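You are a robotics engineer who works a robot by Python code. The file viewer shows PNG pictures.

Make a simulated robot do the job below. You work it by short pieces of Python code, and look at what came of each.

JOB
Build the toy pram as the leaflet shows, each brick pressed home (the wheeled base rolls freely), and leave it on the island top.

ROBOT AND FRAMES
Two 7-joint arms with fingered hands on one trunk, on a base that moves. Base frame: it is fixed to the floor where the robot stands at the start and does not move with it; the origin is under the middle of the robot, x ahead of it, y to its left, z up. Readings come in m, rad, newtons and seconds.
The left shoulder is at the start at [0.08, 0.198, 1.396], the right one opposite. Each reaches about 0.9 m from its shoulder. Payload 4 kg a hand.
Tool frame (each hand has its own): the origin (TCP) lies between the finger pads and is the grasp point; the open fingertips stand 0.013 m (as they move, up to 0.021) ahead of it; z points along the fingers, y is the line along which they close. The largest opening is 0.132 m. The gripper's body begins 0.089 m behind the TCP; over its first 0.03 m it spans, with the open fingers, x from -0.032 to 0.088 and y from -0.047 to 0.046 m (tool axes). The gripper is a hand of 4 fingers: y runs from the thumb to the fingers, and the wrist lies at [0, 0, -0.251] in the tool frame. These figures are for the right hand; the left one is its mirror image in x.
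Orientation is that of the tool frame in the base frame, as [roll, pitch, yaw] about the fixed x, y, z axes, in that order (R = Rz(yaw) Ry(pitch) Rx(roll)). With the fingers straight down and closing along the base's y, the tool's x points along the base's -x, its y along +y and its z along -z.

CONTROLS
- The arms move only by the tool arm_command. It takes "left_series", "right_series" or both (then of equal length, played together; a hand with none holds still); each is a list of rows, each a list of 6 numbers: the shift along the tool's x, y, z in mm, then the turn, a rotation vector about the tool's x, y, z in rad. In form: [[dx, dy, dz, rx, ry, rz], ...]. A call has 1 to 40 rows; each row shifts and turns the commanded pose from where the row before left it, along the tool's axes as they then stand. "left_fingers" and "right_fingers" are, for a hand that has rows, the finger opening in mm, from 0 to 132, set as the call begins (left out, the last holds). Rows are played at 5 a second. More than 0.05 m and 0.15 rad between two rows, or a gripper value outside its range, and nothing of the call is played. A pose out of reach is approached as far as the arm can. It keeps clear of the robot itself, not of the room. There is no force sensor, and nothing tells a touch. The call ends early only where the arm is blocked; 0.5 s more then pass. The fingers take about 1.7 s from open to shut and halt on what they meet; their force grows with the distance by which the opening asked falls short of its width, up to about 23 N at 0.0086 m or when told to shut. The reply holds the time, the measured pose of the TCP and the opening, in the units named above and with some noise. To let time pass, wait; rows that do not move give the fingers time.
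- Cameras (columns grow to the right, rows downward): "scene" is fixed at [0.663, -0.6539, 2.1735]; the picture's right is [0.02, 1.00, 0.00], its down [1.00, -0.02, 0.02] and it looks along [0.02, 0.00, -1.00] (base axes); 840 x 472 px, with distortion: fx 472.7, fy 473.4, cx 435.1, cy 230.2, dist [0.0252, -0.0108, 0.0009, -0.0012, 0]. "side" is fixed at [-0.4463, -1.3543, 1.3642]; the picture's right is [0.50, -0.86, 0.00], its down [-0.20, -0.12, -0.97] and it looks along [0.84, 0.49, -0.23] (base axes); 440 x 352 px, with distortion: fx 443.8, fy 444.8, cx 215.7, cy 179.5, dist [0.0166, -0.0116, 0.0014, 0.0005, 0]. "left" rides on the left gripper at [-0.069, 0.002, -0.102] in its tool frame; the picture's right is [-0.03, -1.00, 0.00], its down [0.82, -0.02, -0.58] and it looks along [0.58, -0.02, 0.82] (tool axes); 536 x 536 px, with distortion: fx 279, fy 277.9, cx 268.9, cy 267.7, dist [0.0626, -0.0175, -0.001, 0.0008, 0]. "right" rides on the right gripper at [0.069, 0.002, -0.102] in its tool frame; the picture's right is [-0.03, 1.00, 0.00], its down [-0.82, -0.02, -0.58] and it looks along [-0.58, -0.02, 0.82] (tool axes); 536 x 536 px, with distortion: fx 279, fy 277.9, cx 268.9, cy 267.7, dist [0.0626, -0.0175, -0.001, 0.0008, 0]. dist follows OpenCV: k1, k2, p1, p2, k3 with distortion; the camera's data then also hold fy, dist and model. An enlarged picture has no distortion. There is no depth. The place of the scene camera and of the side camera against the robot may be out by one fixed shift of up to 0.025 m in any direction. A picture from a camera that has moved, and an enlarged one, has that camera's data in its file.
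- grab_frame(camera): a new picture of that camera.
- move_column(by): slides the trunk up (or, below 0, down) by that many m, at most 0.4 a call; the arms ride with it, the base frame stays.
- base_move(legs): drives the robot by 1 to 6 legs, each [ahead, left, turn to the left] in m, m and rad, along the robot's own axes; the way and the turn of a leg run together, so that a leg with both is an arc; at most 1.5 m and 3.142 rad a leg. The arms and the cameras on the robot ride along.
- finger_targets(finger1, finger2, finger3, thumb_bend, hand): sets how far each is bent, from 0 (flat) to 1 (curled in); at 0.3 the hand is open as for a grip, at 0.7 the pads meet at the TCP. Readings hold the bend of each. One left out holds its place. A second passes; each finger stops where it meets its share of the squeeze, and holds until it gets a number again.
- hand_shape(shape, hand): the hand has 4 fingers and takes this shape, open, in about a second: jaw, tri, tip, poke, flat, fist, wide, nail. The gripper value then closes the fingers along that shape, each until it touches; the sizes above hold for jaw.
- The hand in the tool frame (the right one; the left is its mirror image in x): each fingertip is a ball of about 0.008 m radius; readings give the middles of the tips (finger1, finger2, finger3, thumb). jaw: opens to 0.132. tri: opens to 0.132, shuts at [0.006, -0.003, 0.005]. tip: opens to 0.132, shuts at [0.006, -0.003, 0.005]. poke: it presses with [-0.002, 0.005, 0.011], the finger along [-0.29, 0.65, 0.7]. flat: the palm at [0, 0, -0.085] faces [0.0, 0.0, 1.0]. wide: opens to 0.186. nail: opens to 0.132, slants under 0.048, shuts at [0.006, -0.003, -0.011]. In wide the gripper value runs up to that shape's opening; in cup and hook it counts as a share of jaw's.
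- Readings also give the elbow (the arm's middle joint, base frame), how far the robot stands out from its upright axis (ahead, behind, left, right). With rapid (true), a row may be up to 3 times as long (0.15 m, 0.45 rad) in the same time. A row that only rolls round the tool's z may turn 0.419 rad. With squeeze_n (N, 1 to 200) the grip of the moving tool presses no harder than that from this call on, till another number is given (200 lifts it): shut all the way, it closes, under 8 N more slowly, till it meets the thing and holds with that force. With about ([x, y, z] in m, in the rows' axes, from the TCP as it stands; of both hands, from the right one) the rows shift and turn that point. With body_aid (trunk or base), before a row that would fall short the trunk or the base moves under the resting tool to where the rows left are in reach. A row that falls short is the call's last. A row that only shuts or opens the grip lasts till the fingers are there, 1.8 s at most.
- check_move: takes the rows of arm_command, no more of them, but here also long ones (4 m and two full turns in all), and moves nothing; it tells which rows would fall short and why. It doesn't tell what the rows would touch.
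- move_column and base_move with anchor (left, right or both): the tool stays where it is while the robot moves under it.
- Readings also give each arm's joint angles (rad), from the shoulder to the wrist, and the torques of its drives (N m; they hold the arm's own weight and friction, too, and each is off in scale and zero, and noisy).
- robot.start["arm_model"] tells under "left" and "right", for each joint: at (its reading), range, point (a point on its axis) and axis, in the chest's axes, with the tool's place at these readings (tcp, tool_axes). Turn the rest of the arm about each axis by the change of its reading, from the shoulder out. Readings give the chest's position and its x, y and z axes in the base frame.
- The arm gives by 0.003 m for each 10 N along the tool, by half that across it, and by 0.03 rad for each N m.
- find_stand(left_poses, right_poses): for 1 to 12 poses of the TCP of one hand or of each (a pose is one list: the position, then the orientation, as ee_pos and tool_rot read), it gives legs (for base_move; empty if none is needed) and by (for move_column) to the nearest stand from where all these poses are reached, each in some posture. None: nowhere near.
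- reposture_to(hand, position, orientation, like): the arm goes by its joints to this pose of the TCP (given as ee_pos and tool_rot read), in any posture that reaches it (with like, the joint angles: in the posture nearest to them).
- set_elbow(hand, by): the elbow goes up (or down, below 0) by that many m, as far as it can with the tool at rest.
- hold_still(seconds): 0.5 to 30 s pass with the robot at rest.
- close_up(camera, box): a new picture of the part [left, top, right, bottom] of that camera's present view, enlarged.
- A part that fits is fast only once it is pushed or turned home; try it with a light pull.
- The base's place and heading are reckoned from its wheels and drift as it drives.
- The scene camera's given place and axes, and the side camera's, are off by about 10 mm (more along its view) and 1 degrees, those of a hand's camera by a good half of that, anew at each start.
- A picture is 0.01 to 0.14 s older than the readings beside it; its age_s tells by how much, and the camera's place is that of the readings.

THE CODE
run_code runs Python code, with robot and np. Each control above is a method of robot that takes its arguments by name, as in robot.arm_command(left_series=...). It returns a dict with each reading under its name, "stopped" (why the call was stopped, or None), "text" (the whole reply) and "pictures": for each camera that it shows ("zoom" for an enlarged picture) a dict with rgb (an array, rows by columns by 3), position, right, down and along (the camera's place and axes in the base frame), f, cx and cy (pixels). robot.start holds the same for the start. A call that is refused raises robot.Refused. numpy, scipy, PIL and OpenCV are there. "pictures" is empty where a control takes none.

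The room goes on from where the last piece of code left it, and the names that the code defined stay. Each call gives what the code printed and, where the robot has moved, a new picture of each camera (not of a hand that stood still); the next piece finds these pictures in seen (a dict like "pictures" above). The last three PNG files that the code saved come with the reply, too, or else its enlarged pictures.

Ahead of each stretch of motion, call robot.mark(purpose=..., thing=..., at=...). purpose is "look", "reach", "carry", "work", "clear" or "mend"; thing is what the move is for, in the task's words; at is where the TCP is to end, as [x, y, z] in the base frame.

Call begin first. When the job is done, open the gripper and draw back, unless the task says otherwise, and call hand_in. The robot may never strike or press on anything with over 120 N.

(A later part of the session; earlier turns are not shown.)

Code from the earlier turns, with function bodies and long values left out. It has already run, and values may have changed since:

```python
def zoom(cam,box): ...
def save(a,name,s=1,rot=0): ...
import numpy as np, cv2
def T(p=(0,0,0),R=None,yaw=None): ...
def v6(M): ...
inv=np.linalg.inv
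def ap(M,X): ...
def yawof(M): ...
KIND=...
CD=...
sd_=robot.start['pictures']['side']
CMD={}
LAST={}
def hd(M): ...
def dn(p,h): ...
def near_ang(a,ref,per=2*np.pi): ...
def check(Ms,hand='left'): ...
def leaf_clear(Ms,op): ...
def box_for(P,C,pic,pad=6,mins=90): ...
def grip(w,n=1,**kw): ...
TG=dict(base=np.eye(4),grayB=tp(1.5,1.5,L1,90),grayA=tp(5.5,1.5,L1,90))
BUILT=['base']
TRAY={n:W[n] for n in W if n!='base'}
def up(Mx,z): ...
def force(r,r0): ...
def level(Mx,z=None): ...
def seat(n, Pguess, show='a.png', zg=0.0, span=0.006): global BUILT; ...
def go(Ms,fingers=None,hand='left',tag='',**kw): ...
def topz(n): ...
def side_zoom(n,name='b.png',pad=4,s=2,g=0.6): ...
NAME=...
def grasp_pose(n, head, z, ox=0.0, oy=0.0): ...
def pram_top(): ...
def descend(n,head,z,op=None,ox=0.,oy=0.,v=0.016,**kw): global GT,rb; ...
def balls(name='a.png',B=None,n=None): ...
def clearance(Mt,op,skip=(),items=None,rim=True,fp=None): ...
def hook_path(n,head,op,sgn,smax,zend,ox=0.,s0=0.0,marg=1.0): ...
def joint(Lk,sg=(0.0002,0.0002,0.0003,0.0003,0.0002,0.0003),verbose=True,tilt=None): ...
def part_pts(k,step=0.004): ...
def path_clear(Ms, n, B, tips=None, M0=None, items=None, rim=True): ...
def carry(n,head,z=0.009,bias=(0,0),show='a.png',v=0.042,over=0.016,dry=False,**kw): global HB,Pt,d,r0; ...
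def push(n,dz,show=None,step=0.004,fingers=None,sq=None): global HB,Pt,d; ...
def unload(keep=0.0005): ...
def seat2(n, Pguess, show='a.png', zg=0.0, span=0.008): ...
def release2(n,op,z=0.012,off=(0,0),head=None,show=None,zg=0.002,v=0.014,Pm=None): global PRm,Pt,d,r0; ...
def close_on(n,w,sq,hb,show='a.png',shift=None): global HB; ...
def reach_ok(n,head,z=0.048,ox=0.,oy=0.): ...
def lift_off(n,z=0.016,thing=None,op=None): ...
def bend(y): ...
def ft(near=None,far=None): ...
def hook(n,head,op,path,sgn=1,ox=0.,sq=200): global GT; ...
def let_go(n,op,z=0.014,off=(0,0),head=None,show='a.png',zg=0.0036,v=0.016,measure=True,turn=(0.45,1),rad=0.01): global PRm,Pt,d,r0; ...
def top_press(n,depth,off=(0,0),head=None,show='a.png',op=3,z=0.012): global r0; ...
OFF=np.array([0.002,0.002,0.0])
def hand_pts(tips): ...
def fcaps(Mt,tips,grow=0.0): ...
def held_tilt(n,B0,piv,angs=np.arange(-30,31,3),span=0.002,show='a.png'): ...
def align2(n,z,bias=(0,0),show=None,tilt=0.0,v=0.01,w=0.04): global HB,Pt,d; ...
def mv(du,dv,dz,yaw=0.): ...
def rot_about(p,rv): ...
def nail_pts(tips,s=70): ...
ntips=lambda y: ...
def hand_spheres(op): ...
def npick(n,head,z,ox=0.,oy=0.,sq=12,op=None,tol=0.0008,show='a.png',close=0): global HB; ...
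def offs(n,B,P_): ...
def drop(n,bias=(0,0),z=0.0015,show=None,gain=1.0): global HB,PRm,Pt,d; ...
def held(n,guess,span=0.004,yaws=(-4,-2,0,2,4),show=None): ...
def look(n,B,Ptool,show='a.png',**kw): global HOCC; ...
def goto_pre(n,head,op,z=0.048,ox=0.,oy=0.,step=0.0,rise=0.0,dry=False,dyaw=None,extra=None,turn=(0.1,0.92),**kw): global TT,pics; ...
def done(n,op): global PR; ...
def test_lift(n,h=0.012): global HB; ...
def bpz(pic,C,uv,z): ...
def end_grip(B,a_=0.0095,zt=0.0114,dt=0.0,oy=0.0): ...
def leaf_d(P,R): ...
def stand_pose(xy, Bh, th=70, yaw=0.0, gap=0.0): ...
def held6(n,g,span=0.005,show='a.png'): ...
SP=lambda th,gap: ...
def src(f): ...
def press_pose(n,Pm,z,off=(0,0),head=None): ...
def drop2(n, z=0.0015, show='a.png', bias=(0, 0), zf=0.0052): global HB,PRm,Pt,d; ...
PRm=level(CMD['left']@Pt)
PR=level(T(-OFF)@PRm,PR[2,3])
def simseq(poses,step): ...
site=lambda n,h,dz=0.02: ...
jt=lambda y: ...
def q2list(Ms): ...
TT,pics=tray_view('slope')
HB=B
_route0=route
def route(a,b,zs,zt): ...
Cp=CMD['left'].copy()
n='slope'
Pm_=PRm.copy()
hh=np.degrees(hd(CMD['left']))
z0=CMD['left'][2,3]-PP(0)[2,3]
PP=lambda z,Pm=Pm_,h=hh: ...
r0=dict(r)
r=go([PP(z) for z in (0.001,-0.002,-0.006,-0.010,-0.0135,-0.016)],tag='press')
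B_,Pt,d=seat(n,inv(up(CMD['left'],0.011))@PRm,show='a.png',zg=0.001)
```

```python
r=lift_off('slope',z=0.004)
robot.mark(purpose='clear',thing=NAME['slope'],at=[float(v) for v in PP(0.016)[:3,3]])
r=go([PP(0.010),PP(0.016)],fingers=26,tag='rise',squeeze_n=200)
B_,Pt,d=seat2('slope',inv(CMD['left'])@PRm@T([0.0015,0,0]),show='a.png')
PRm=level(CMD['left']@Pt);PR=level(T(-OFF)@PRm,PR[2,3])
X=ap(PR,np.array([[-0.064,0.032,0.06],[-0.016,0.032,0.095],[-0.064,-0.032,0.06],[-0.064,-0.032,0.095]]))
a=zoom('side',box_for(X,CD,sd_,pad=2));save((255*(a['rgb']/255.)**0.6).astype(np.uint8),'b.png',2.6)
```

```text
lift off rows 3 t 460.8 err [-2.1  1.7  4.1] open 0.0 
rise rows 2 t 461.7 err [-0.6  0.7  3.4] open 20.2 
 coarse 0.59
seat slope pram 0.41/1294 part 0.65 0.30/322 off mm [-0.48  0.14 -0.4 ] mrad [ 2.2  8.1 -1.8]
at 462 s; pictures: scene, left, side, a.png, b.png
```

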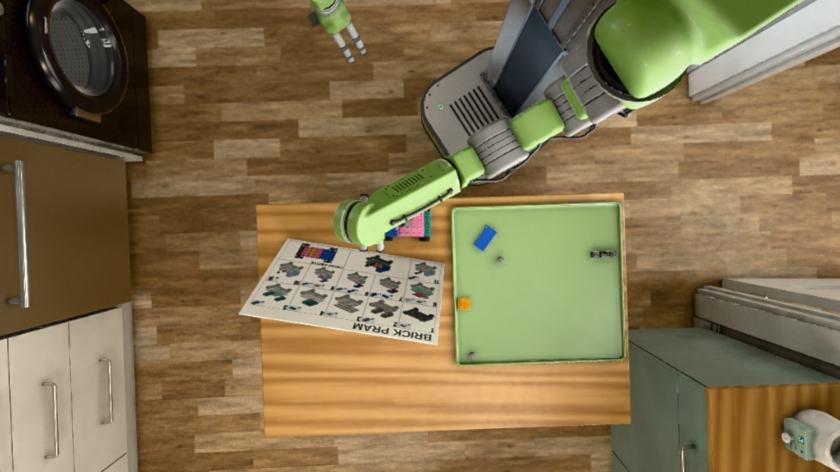

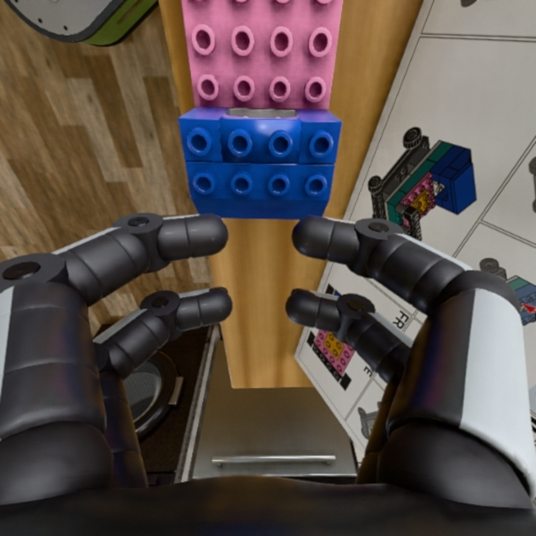

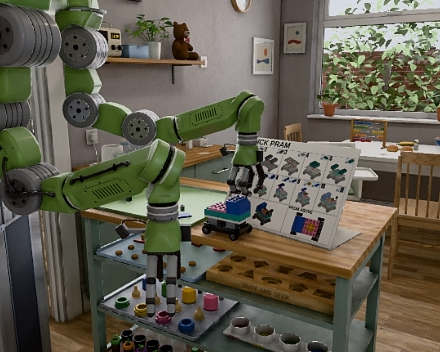

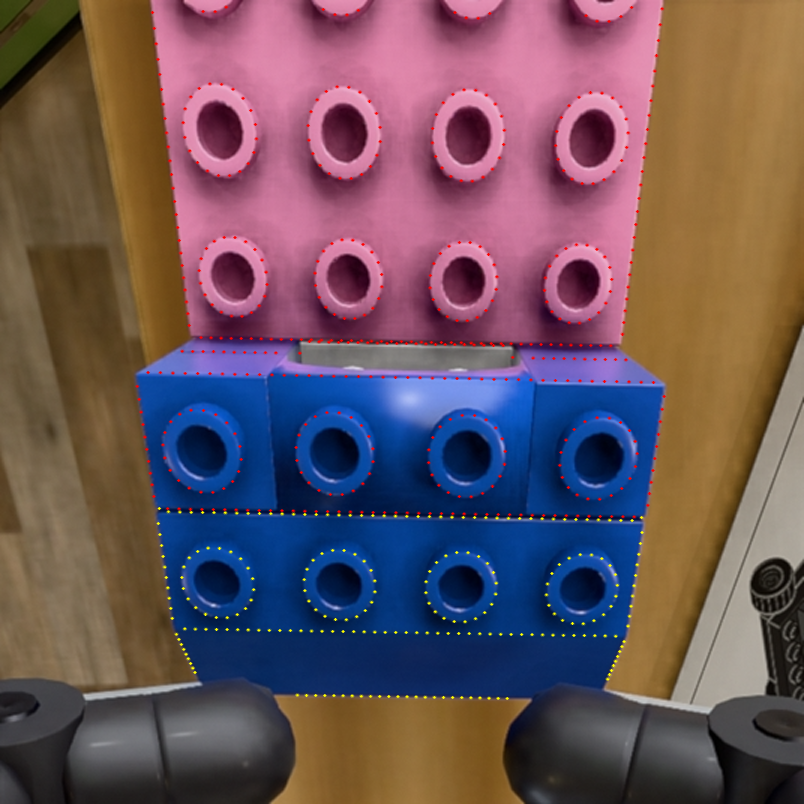

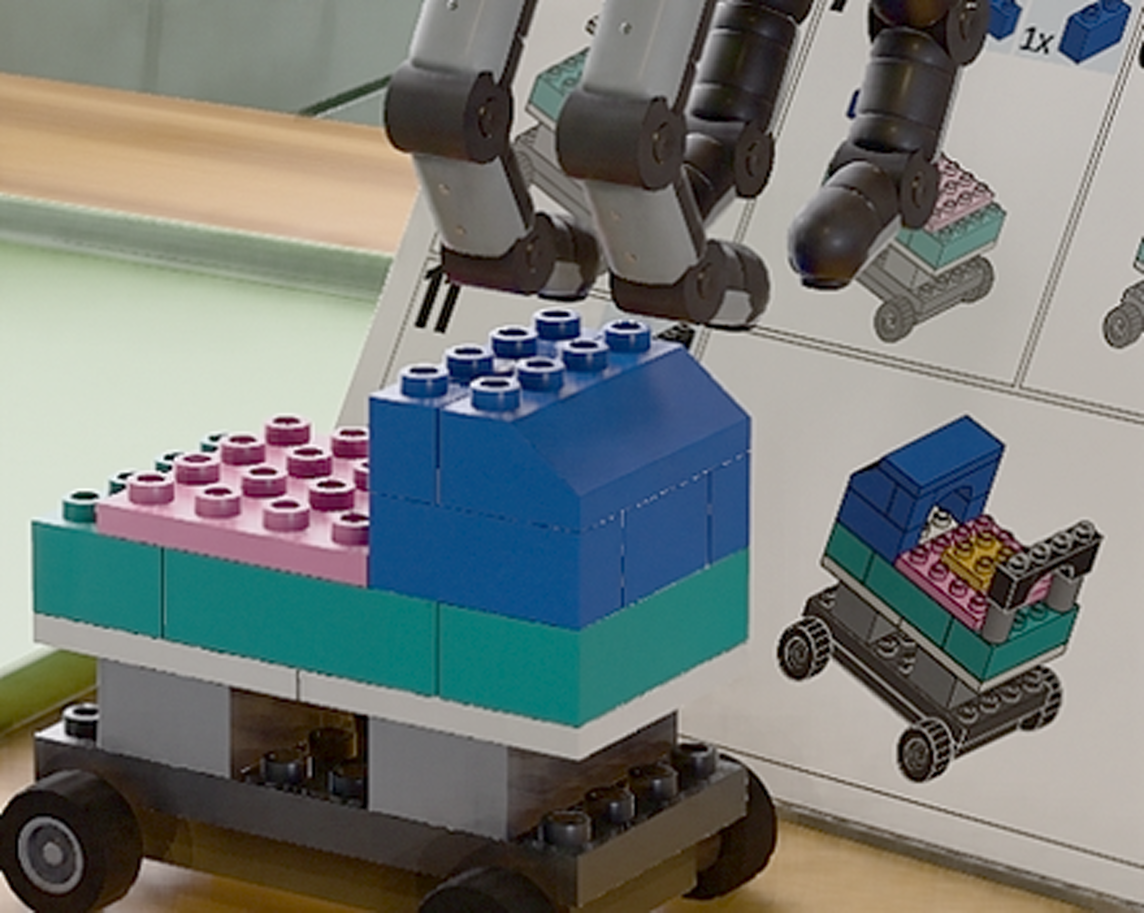

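```python
B_,P_,d_=seat('bluearch',Pt,show='a.png',span=0.0012)
n='yellow';print(TRAY[n][:3,3],np.degrees(yawof(TRAY[n])))
for h in (88,178,268,-2):
  for ox in (-0.018,0.018):
    for y in (0.0177,0.021):
        g=grasp_pose(n,h,0.006,ox);print(h,ox,y,clearance(g,0,skip=(n,),fp=nail_pts(ntips(y))),round(leaf_clear([g],0.06),3))
it={m:PR@TG[m] for m in BUILT}
for h in (85,175,265,-5):
  for ox in (-0.018,0.018):
    g=dn((PR@TG[n])[:3,3]+[0,0,0.006],np.radians(h))@T([-ox,0,0]);S,R,_=nail_pts(ntips(0.0177))
    print('site',h,ox,clearance(g,0,items=it,rim=False,fp=(S,R,None)))
```

```text
seat bluearch pram 0.38/1687 part 0.63 0.36/309 off mm [-0.26  0.02 -0.22] mrad [ 4.1 15.  -1.1]
[ 0.8903 -0.6078  0.882 ] 87.41738175670595
88 -0.018 0.0177 {'rim': 1.9} 0.003
88 -0.018 0.021 {'rim': 1.9} 0.003
88 0.018 0.0177 {} 0.026
88 0.018 0.021 {} 0.026
178 -0.018 0.0177 {'rim': -0.2} 0.017
178 -0.018 0.021 {'rim': -1.6} 0.017
178 0.018 0.0177 {'rim': -0.1} 0.012
178 0.018 0.021 {'rim': -1.3} 0.012
268 -0.018 0.0177 {} 0.016
268 -0.018 0.021 {} 0.016
268 0.018 0.0177 {'rim': 1.9} 0.003
268 0.018 0.021 {'rim': 1.9} 0.003
-2 -0.018 0.0177 {'rim': -0.1} 0.012
-2 -0.018 0.021 {'rim': -1.3} 0.012
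-2 0.018 0.0177 {'rim': -0.2} 0.017
-2 0.018 0.021 {'rim': -1.6} 0.017
site 85 -0.018 {'pink': 2.8, 'white22': 2.4, 'blue3a': -6.5, 'blue3b': -6.5, 'bluearch': -12.3, 'slope': 1.4}
site 85 0.018 {'pink': 2.8}
site 175 -0.018 {'pink': 2.8, 'blue3a': -0.7, 'bluearch': -13.7, 'slope': -2.4}
site 175 0.018 {'pink': 2.8, 'blue3b': 0.3, 'bluearch': -13.7, 'slope': -2.4}
site 265 -0.018 {'pink': 2.8}
site 265 0.018 {'pink': 2.8, 'white22': 2.4, 'blue3a': -6.5, 'blue3b': -6.5, 'bluearch': -12.3, 'slope': 1.4}
site -5 -0.018 {'pink': 2.8, 'blue3b': 0.3, 'bluearch': -13.7, 'slope': -2.4}
site -5 0.018 {'pink': 2.8, 'blue3a': -0.7, 'bluearch': -13.7, 'slope': -2.4}
at 462 s; pictures: a.png
```

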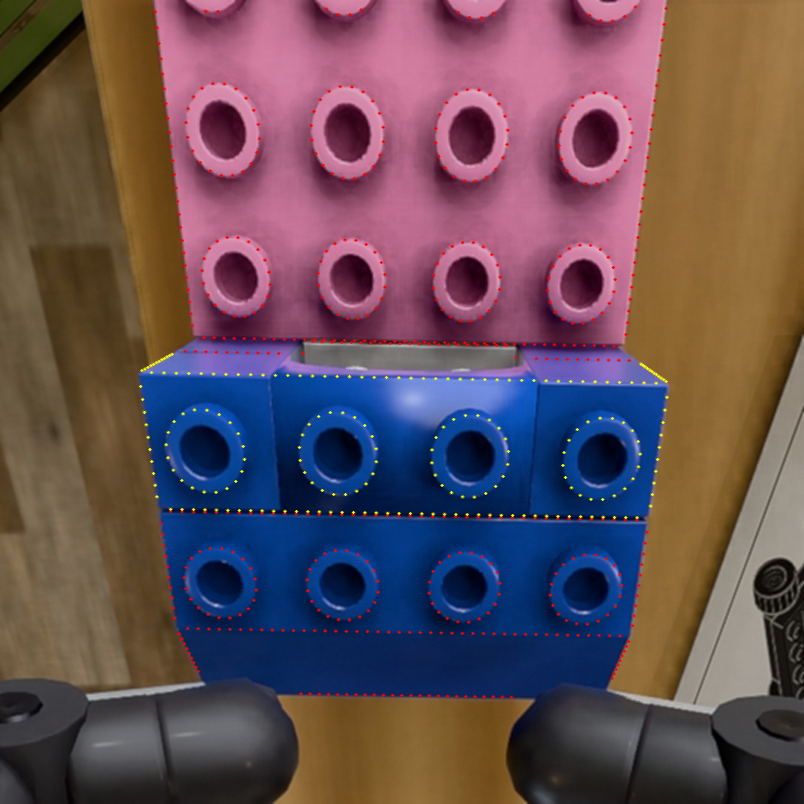

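```python
Ms=goto_pre('yellow',88,28,z=0.042,ox=0.018,dry=True);print(check(Ms,'left')[:60],q2list(Ms),[round(leaf_clear([m],0.06),3) for m in Ms]);print(np.round([m[:3,3] for m in Ms],3));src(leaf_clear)
```

```text
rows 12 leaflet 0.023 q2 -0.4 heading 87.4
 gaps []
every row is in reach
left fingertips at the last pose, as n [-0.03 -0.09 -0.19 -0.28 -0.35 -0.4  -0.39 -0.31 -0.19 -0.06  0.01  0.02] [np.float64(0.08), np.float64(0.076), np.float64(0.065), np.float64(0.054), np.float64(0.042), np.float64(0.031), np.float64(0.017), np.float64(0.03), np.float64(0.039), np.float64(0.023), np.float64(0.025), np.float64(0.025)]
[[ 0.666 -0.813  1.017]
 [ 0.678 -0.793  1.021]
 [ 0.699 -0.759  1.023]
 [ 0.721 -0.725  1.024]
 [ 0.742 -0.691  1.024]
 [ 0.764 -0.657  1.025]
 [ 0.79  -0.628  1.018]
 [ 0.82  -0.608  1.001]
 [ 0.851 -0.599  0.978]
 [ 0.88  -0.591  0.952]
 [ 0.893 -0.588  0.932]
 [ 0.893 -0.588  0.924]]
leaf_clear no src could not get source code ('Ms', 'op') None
at 462 s; pictures: scene, side
```

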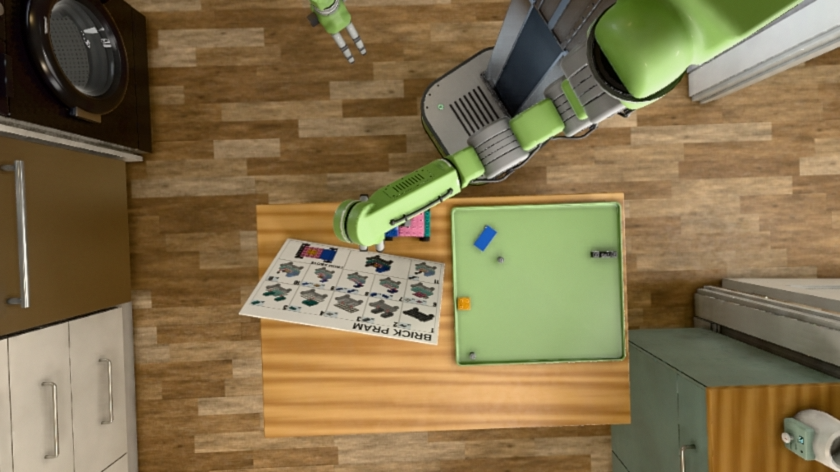

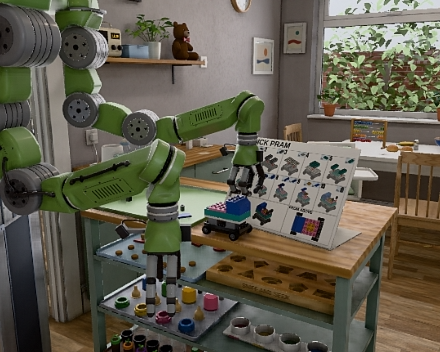

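```python
VIA=[0.775,-0.59]
def route(a,b,zs,zt):
    if LAST['robot x, y, heading'][0]>0.2 and b[0]>0.75:
        zm=max(zs,(zs+zt)/2);return [[a[0],a[1],zs],[*VIA,zm+0.002],[b[0],b[1],zt]]
    return _route0(a,b,zs,zt)
Ms=goto_pre('yellow',88,28,z=0.042,ox=0.018,dry=True);print([float(round(leaf_clear([m],0.06),3)) for m in Ms])
r=goto_pre('yellow',88,28,z=0.042,ox=0.018)
B,p=held('yellow',inv(TT)@TRAY['yellow'],span=0.002);balls('a.png',B,'yellow');print(np.round(B[:3,0],3),np.round(B[:3,2],3),r['left_fingertips'])
```

```text
rows 13 leaflet 0.025 q2 -0.52 heading 87.4
 gaps []
[0.08, 0.078, 0.071, 0.064, 0.056, 0.048, 0.041, 0.041, 0.048, 0.045, 0.026, 0.025, 0.025]
rows 13 leaflet 0.025 q2 -0.52 heading 87.4
 gaps []
pre yellow rows 13 t 465.3 err [-0.4  2.2  3.5] open 27.2 
tray view ['yellow', 'round2'] score 0.63 fit 0.46 true-cmd [-1.  -0.3  1.9] [-6.   2.   4.3] part moved [ 0.   0.  -0.3]
held yellow score 0.66 fit 0.33 N 289 pos [19.9  0.7 44.2] vs guess [-0.2  0.  -0.2  6.   2.8 -1.7]
[-1.     0.002  0.001] [-0.001 -0.    -1.   ] [[-0.0185, 0.0221, -0.0112], [0.0174, 0.022, -0.0111], [0.0182, -0.0221, -0.0106], [-0.018, -0.0224, -0.0099]]
at 465 s; pictures: scene, left, side, n.png, a.png
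```

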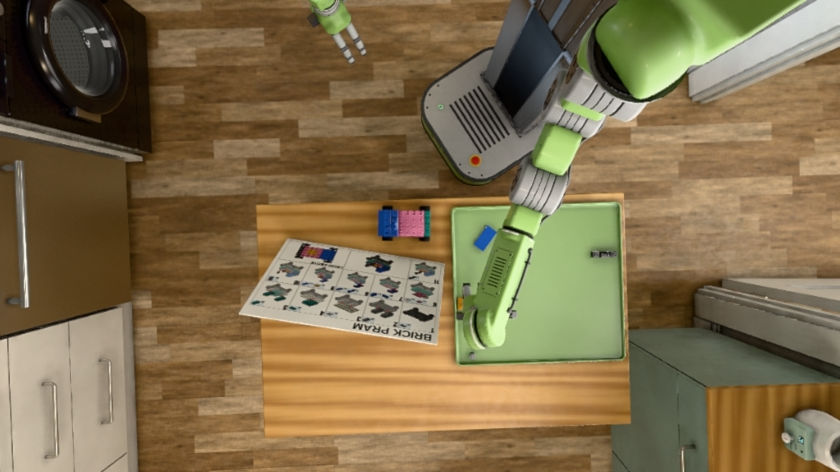

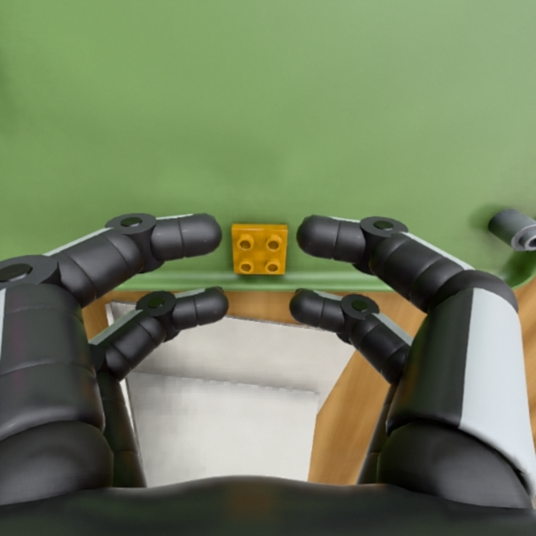

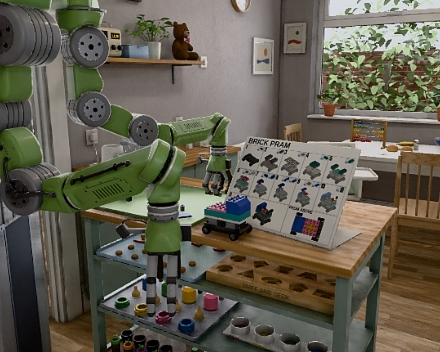

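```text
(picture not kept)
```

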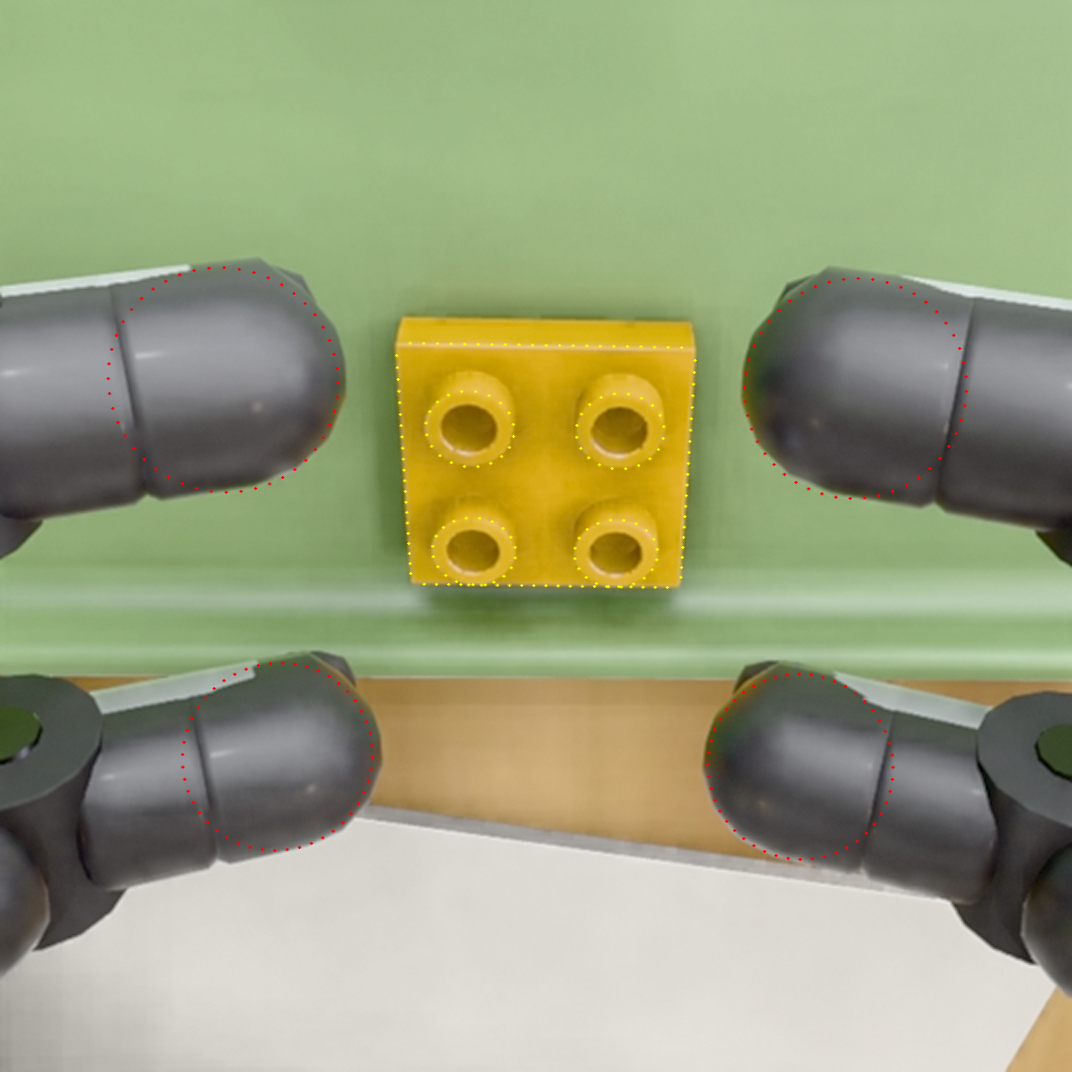

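```python
def npick2(n,head,z,ox=0.,oy=0.,sq=10,op=None,tol=(0.0005,0.0008,0.0004),show='a.png',pre=0.0008):
    global HB
    rp=dict(LAST);r=descend(n,head,z+pre,op,ox,oy,v=0.014)
    HB,p=held(n,inv(GT)@TRAY[n],span=0.004);print(' F',force(r,rp),r['left_fingertips'])
    e=HB[:3,3]-[ox,oy,z];Cp=CMD['left'].copy();Bw=Cp@HB
    a=0 if KIND[n][0]=='round' else near_ang(yawof(Bw),hd(Cp),np.pi/2)-hd(Cp)
    if (np.abs(e)>tol).any() or abs(a)>0.02:
        E=T(Bw[:3,3],yaw=a)@T(-Bw[:3,3])@Cp@T(e);r=go([E],tag='centre');HB,p=held(n,inv(E)@Bw,span=0.002)
    r=grip(0,squeeze_n=sq);print(' F',force(r,rp),r['left_fingertips'])
    HB,p=held(n,HB,span=0.003);print(' up',np.round(HB[:3,2],3))
    if show: balls(show,HB,n)
    return r
r=npick2('yellow',88,0.0061,ox=0.018,sq=10,op=None)
```

```text
down rows 6 t 466.8 err [-0.9  2.7  3.8] open 27.2 
held yellow score 0.61 fit 0.50 N 272 pos [18.5 -0.6  7.1] vs guess [-0.5 -0.6 -0.2  5.8  1.4 -6.4]
 F 0.4 [[-0.0185, 0.0221, -0.0112], [0.0174, 0.022, -0.0111], [0.0182, -0.0221, -0.0106], [-0.018, -0.0224, -0.0099]]
centre rows 1 t 467.3 err [-2.5  3.   2.1] open 27.2 
held yellow score 0.63 fit 0.49 N 276 pos [18.1 -0.8  5.1] vs guess [-0.1 -0.8  1.   0.8  1.8  3.2]
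grip 0 rows 1 t 472.5 err [-2.4  2.9  2.4] open 6.0 
 F -0.1 [[-0.0177, 0.0025, -0.0108], [0.0184, 0.0177, -0.012], [0.0184, -0.0159, -0.0121], [-0.0184, -0.0081, -0.0113]]
held yellow score 0.59 fit 0.57 N 186 pos [19.1  0.2  5.1] vs guess [-1.   1.  -0.1 -2.2 -1.  -4.3]
 up [-0.002 -0.004 -1.   ]
at 473 s; pictures: scene, left, side, a.png
```

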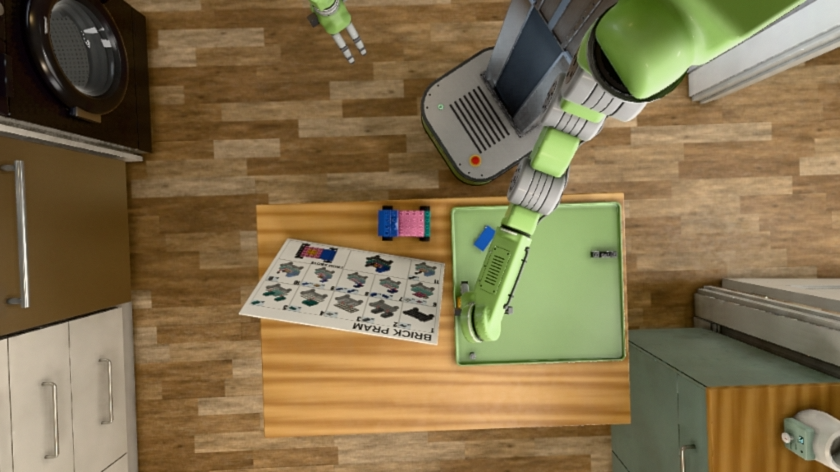

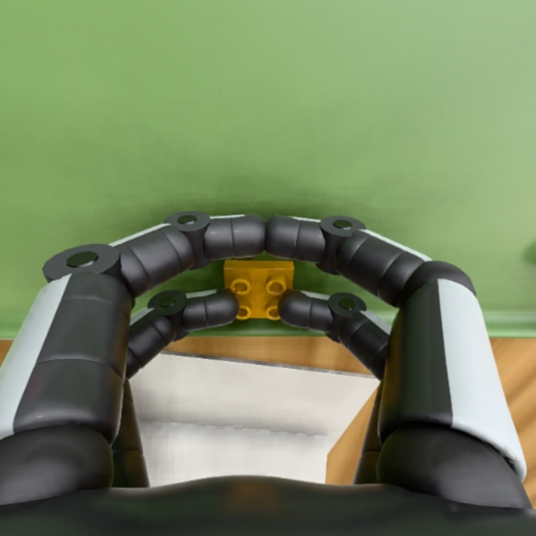

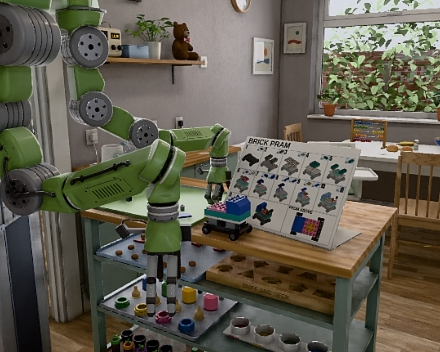

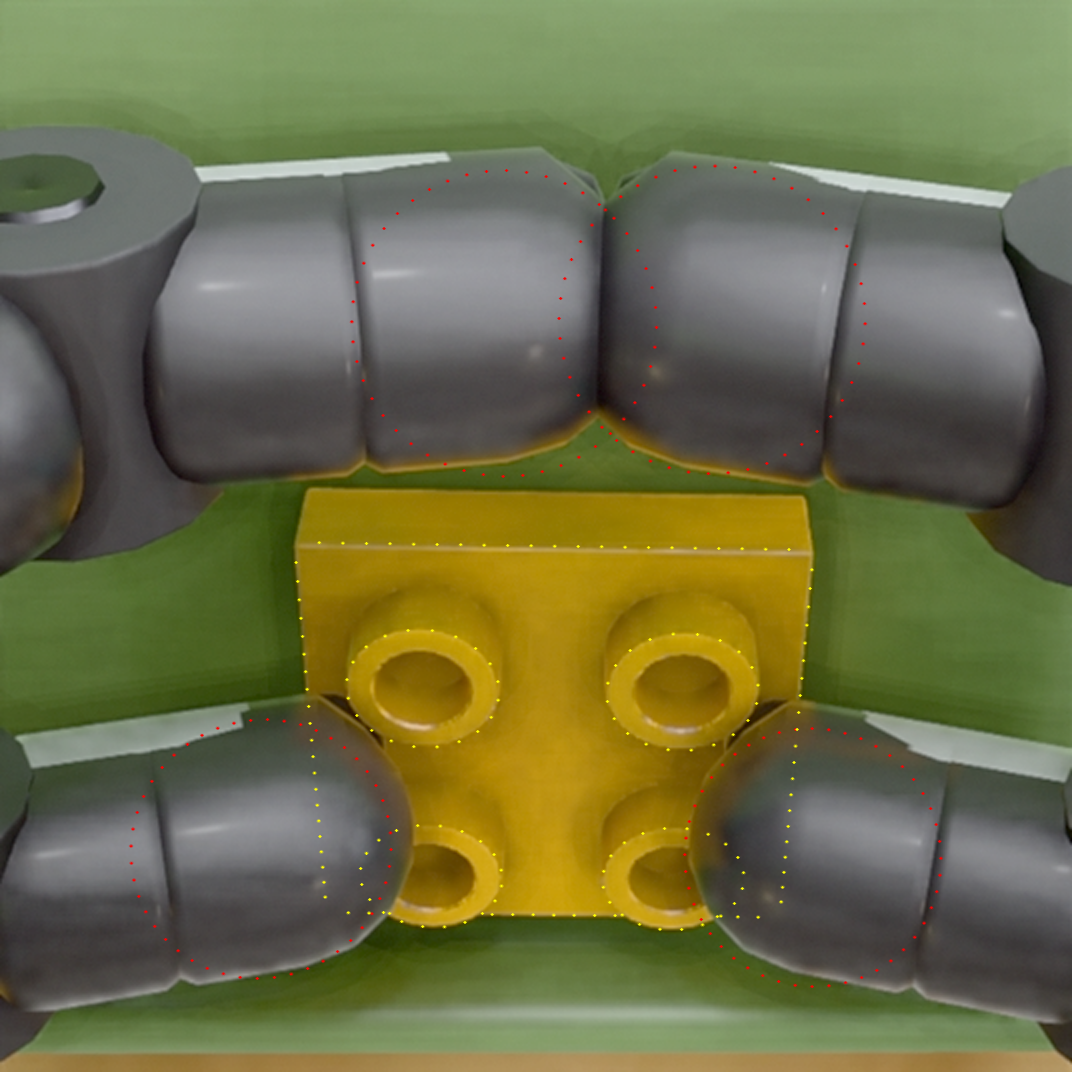

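```python
test_lift('yellow');print(np.round(HB[:3,3]*1000,1))
Ms=carry('yellow',85,z=0.012,bias=(0.002,0),dry=True,over=0.002);print(check(Ms,'left')[:60],[float(round(leaf_clear([m],0.05),3)) for m in Ms]);print(np.round([m[:3,3] for m in Ms],3))
```

```text
lift rows 3 t 473.6 err [-1.5  1.9  2.8] open 6.0 
[[-0.0177, 0.0025, -0.0108], [0.0184, 0.0177, -0.012], [0.0184, -0.0159, -0.0121], [-0.0184, -0.0081, -0.0113]]
sunk? [(-0.002, 0.5), (0, 0.51), (0.002, 0.51), (0.005, 0.21), (0.008, 0.1), (0.011, 0.08)]
held yellow score 0.57 fit 0.44 N 175 pos [19.8  0.3  5.9] vs guess [ 0.9  0.3  1.3  9.3  7.1 -4.6]
 up [-0.009 -0.014 -1.   ]
[19.8  0.3  5.9]
scene pram: score 0.63 fit 0.28/2362 [ 0.6675 -0.746   0.9025] 85.37
rows 10 leaflet 0.02 q2 -0.56 heading 85.7
 gaps []
every row is in reach
left fingertips at the last pose, as n [0.023, 0.02, 0.039, 0.045, 0.04, 0.05, 0.068, 0.084, 0.085, 0.081]
[[ 0.893 -0.59   0.907]
 [ 0.881 -0.59   0.929]
 [ 0.848 -0.59   0.956]
 [ 0.812 -0.591  0.98 ]
 [ 0.775 -0.602  0.998]
 [ 0.742 -0.628  1.005]
 [ 0.714 -0.66   1.004]
 [ 0.685 -0.692  1.001]
 [ 0.673 -0.706  0.986]
 [ 0.673 -0.706  0.978]]
at 474 s; pictures: scene, left, side, 1513_zoom.png, 1515_zoom.png, 1516_zoom.png
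```

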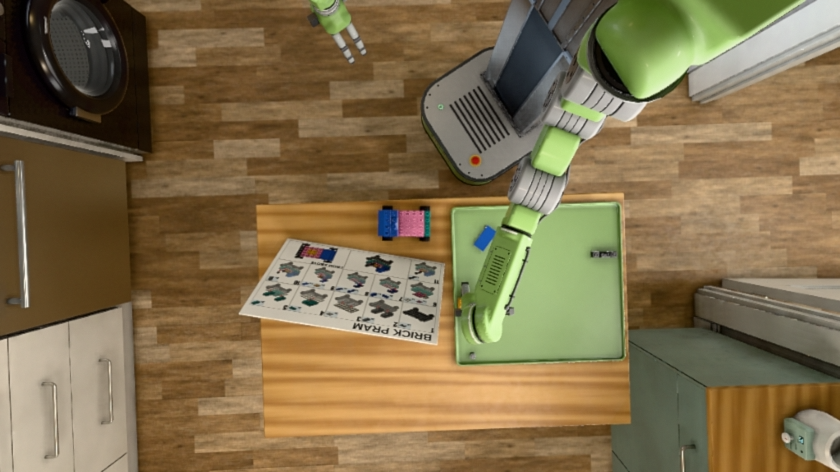

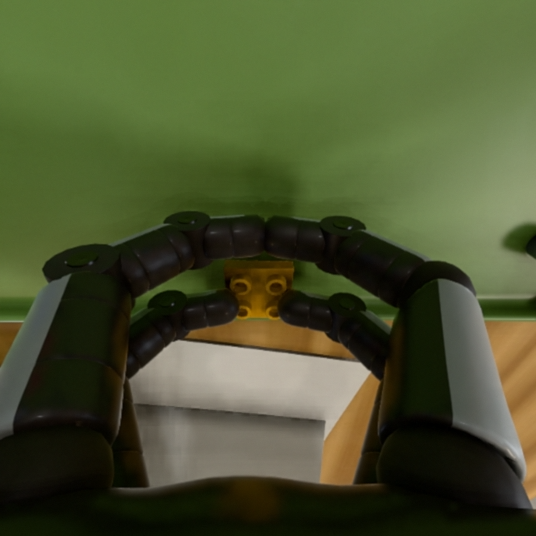

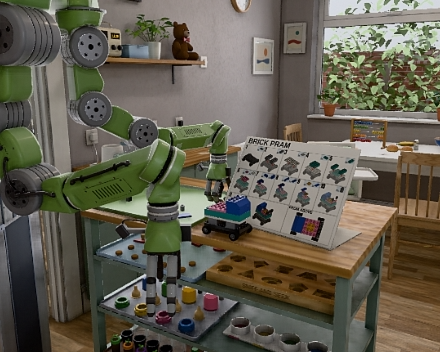

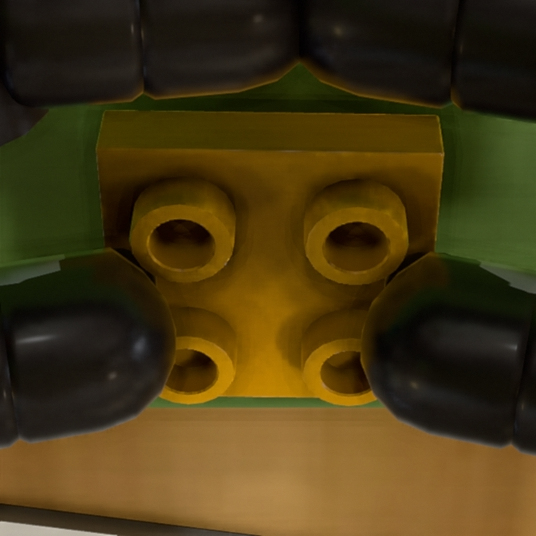

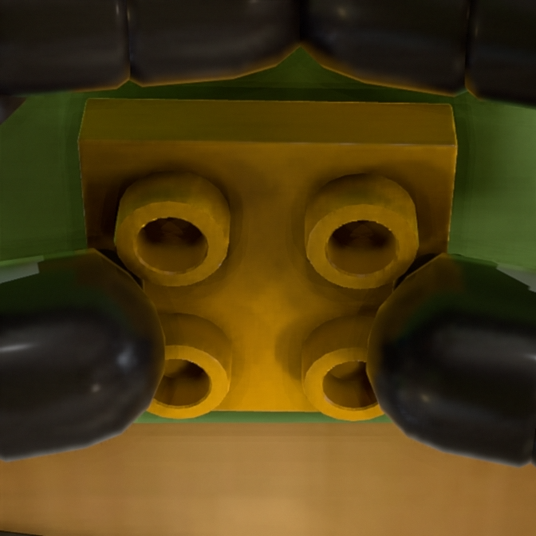

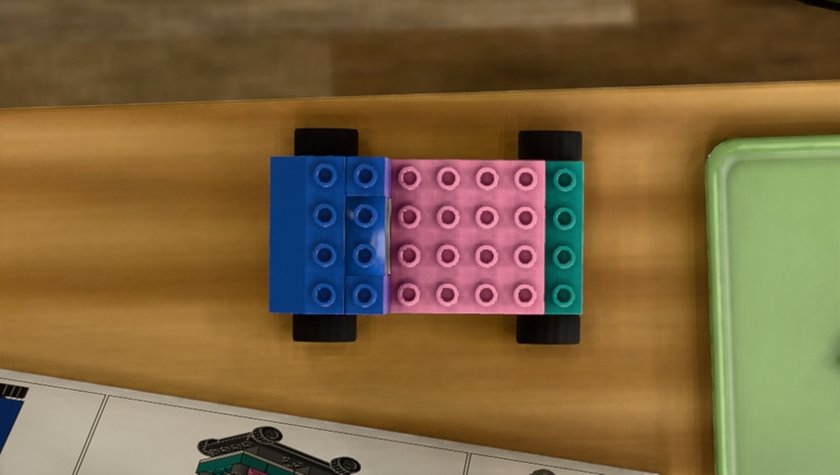

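```python
r=carry('yellow',85,z=0.013,bias=(0.002,0),over=0.002,v=0.036);print(np.round(d*1000,2),np.round(HB[:3,2],3),r['left_fingertips'])
```

```text
scene pram: score 0.63 fit 0.27/2371 [ 0.6675 -0.7461  0.9025] 85.37
rows 12 leaflet 0.02 q2 -0.56 heading 85.7
 gaps []
hover yellow rows 12 t 476.8 err [-0.5  0.2  2.7] open 6.0 
held yellow score 0.58 fit 0.48 N 182 pos [19.5  0.2  5.6] vs guess [  0.3  -0.1   0.3 -10.5  -1.3   3. ]
pram 0.54 fit 0.49/1259 sd [0.11 0.13 0.06] | OFF mm [ 3.75  0.79 14.32] mrad [-9.4  0.8  3.9]
   JOINT mm [ 4.28  0.82 14.68] mrad [-7.   3.8  3.7]
 true-cmd [-2.8 -0.5  0.8]
[ 4.02  0.8  14.5  -8.2   2.33  3.83] [-0.006 -0.004 -1.   ] [[-0.0177, 0.0025, -0.0108], [0.0184, 0.0177, -0.012], [0.0184, -0.0159, -0.0121], [-0.0184, -0.0081, -0.0113]]
at 477 s; pictures: scene, left, side, a.png
```

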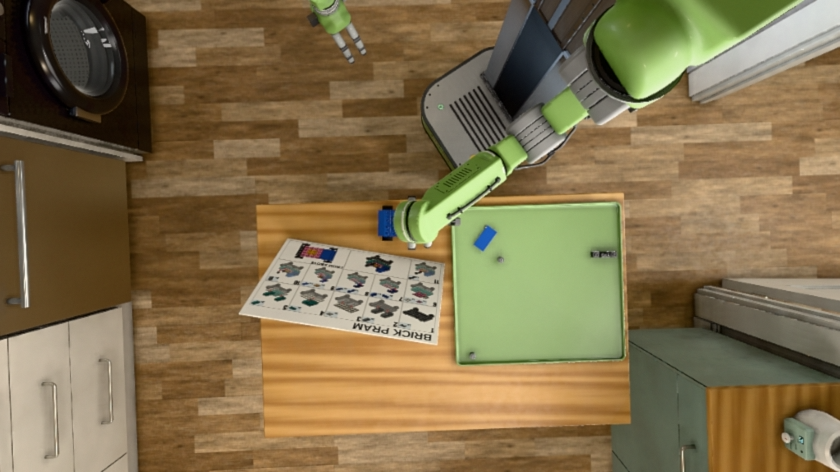

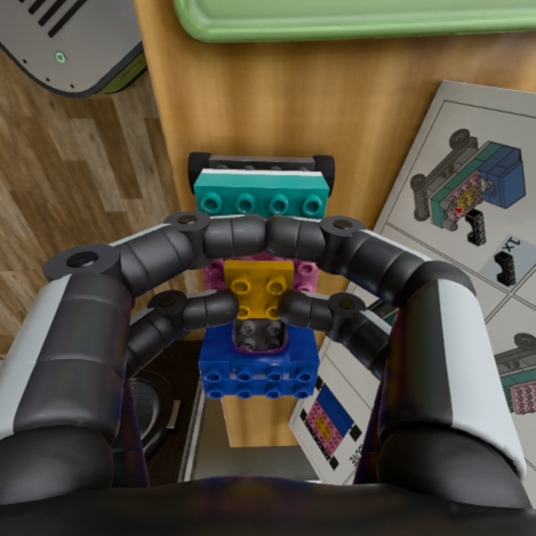

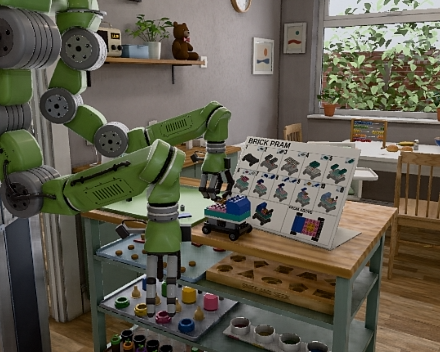

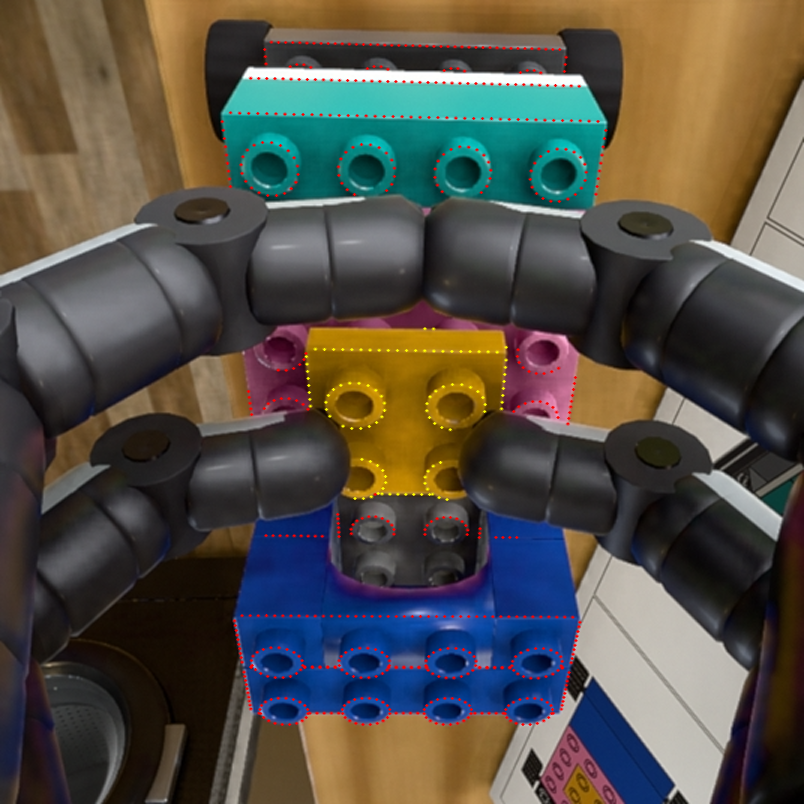

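```python
r=align2('yellow',0.0064,bias=(0,0),tilt=0.5,show='a.png');print(np.round(d*1000,2),r['left_fingertips'],force(r,r0))
```

```text
align rows 2 t 477.7 err [-1.2  0.9  2.6] open 6.0 
held yellow score 0.61 fit 0.48 N 185 pos [19.2  0.2  5.3] vs guess [-0.  -0.  -0.1 -0.9 -2.9  0.5]
pram 0.53 fit 0.50/1368 sd [0.1  0.11 0.06] | OFF mm [ 0.25 -0.06  6.5 ] mrad [-7.3 -7.9 -3.4]
   JOINT mm [ 0.62 -0.01  6.88] mrad [-1.6 -4.1 -6.3]
[ 0.44 -0.04  6.69 -4.47 -6.01 -4.83] [[-0.0177, 0.0025, -0.0108], [0.0184, 0.0177, -0.012], [0.0184, -0.0159, -0.0121], [-0.0184, -0.0081, -0.0113]] -0.3
at 478 s; pictures: scene, left, side, a.png
```

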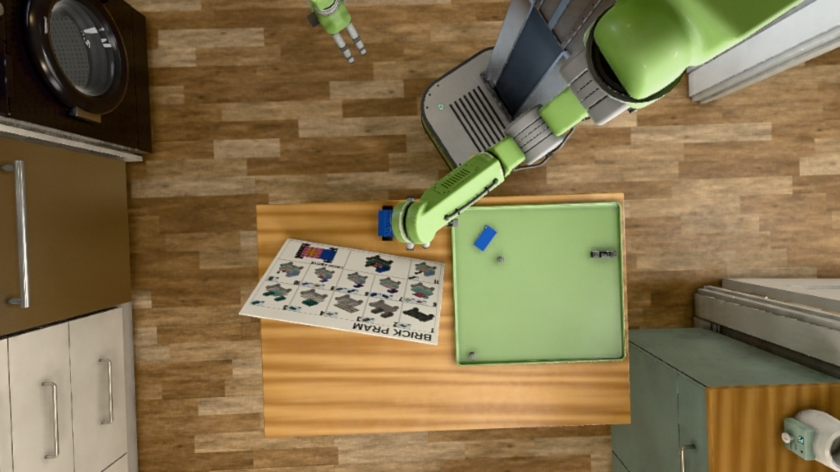

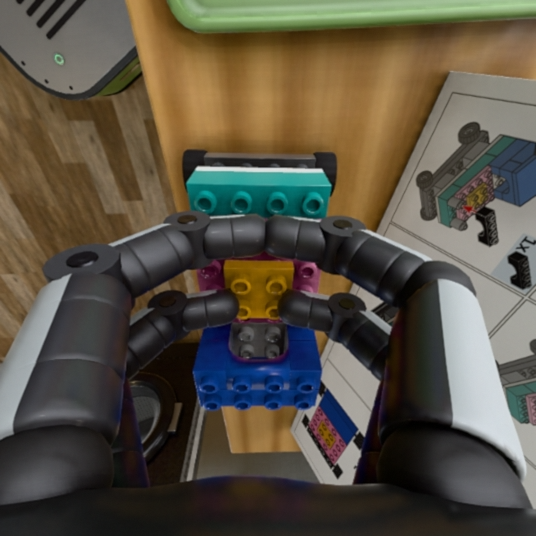

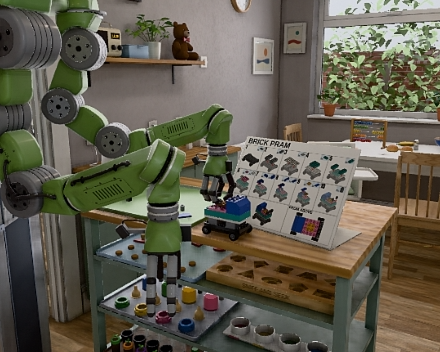

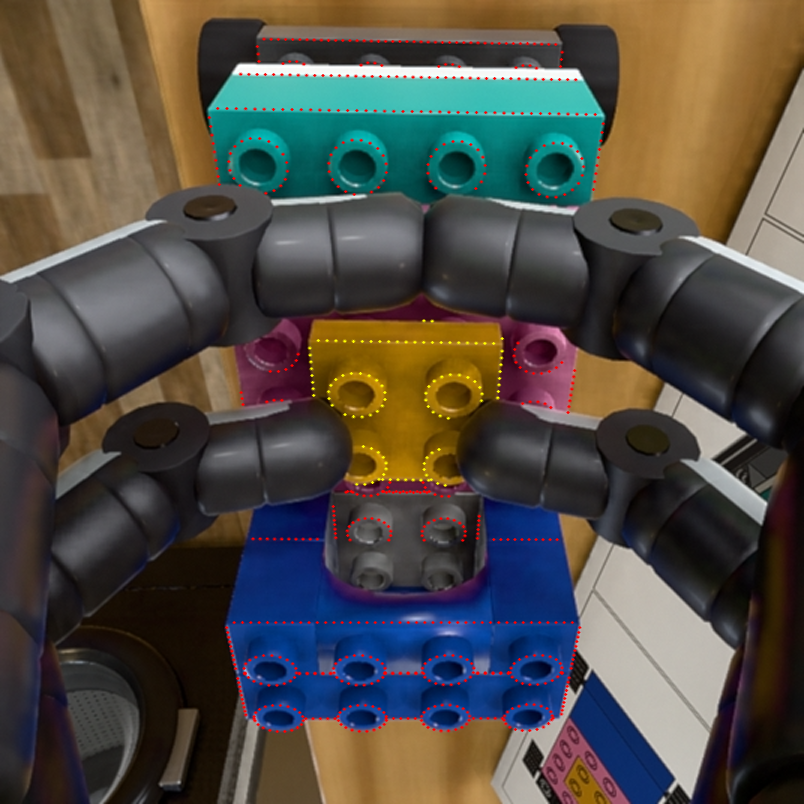

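```python
r=drop('yellow',z=0.0015,show='a.png');print(r['left_fingertips'],np.round(v6(inv(PRm)@CMD['left']@Pt)*1000,1))
```

```text
set down rows 3 t 478.5 err [-0.3  0.2  5.9] open 6.0 
held yellow score 0.65 fit 0.53 N 189 pos [19.3  0.2  5.2] vs guess [-0.3 -0.  -0.2  9.6 -0.1  1.8]
pram 0.53 fit 0.50/1322 sd [0.1  0.12 0.06] | OFF mm [ 0.06 -0.77  3.88] mrad [ 4.8 -5.7 -1.2]
   JOINT mm [ 0.43 -0.71  4.33] mrad [10.1 -3.2 -4.6]
 F 1.7 [ 0.25 -0.74  4.11  7.45 -4.45 -2.88]
[[-0.0177, 0.0025, -0.0108], [0.0184, 0.0177, -0.012], [0.0184, -0.0159, -0.0121], [-0.0184, -0.0081, -0.0113]] [-0.1  0.7 -2.5 -0.3 -2.4  3.6]
at 479 s; pictures: scene, left, side, a.png
```

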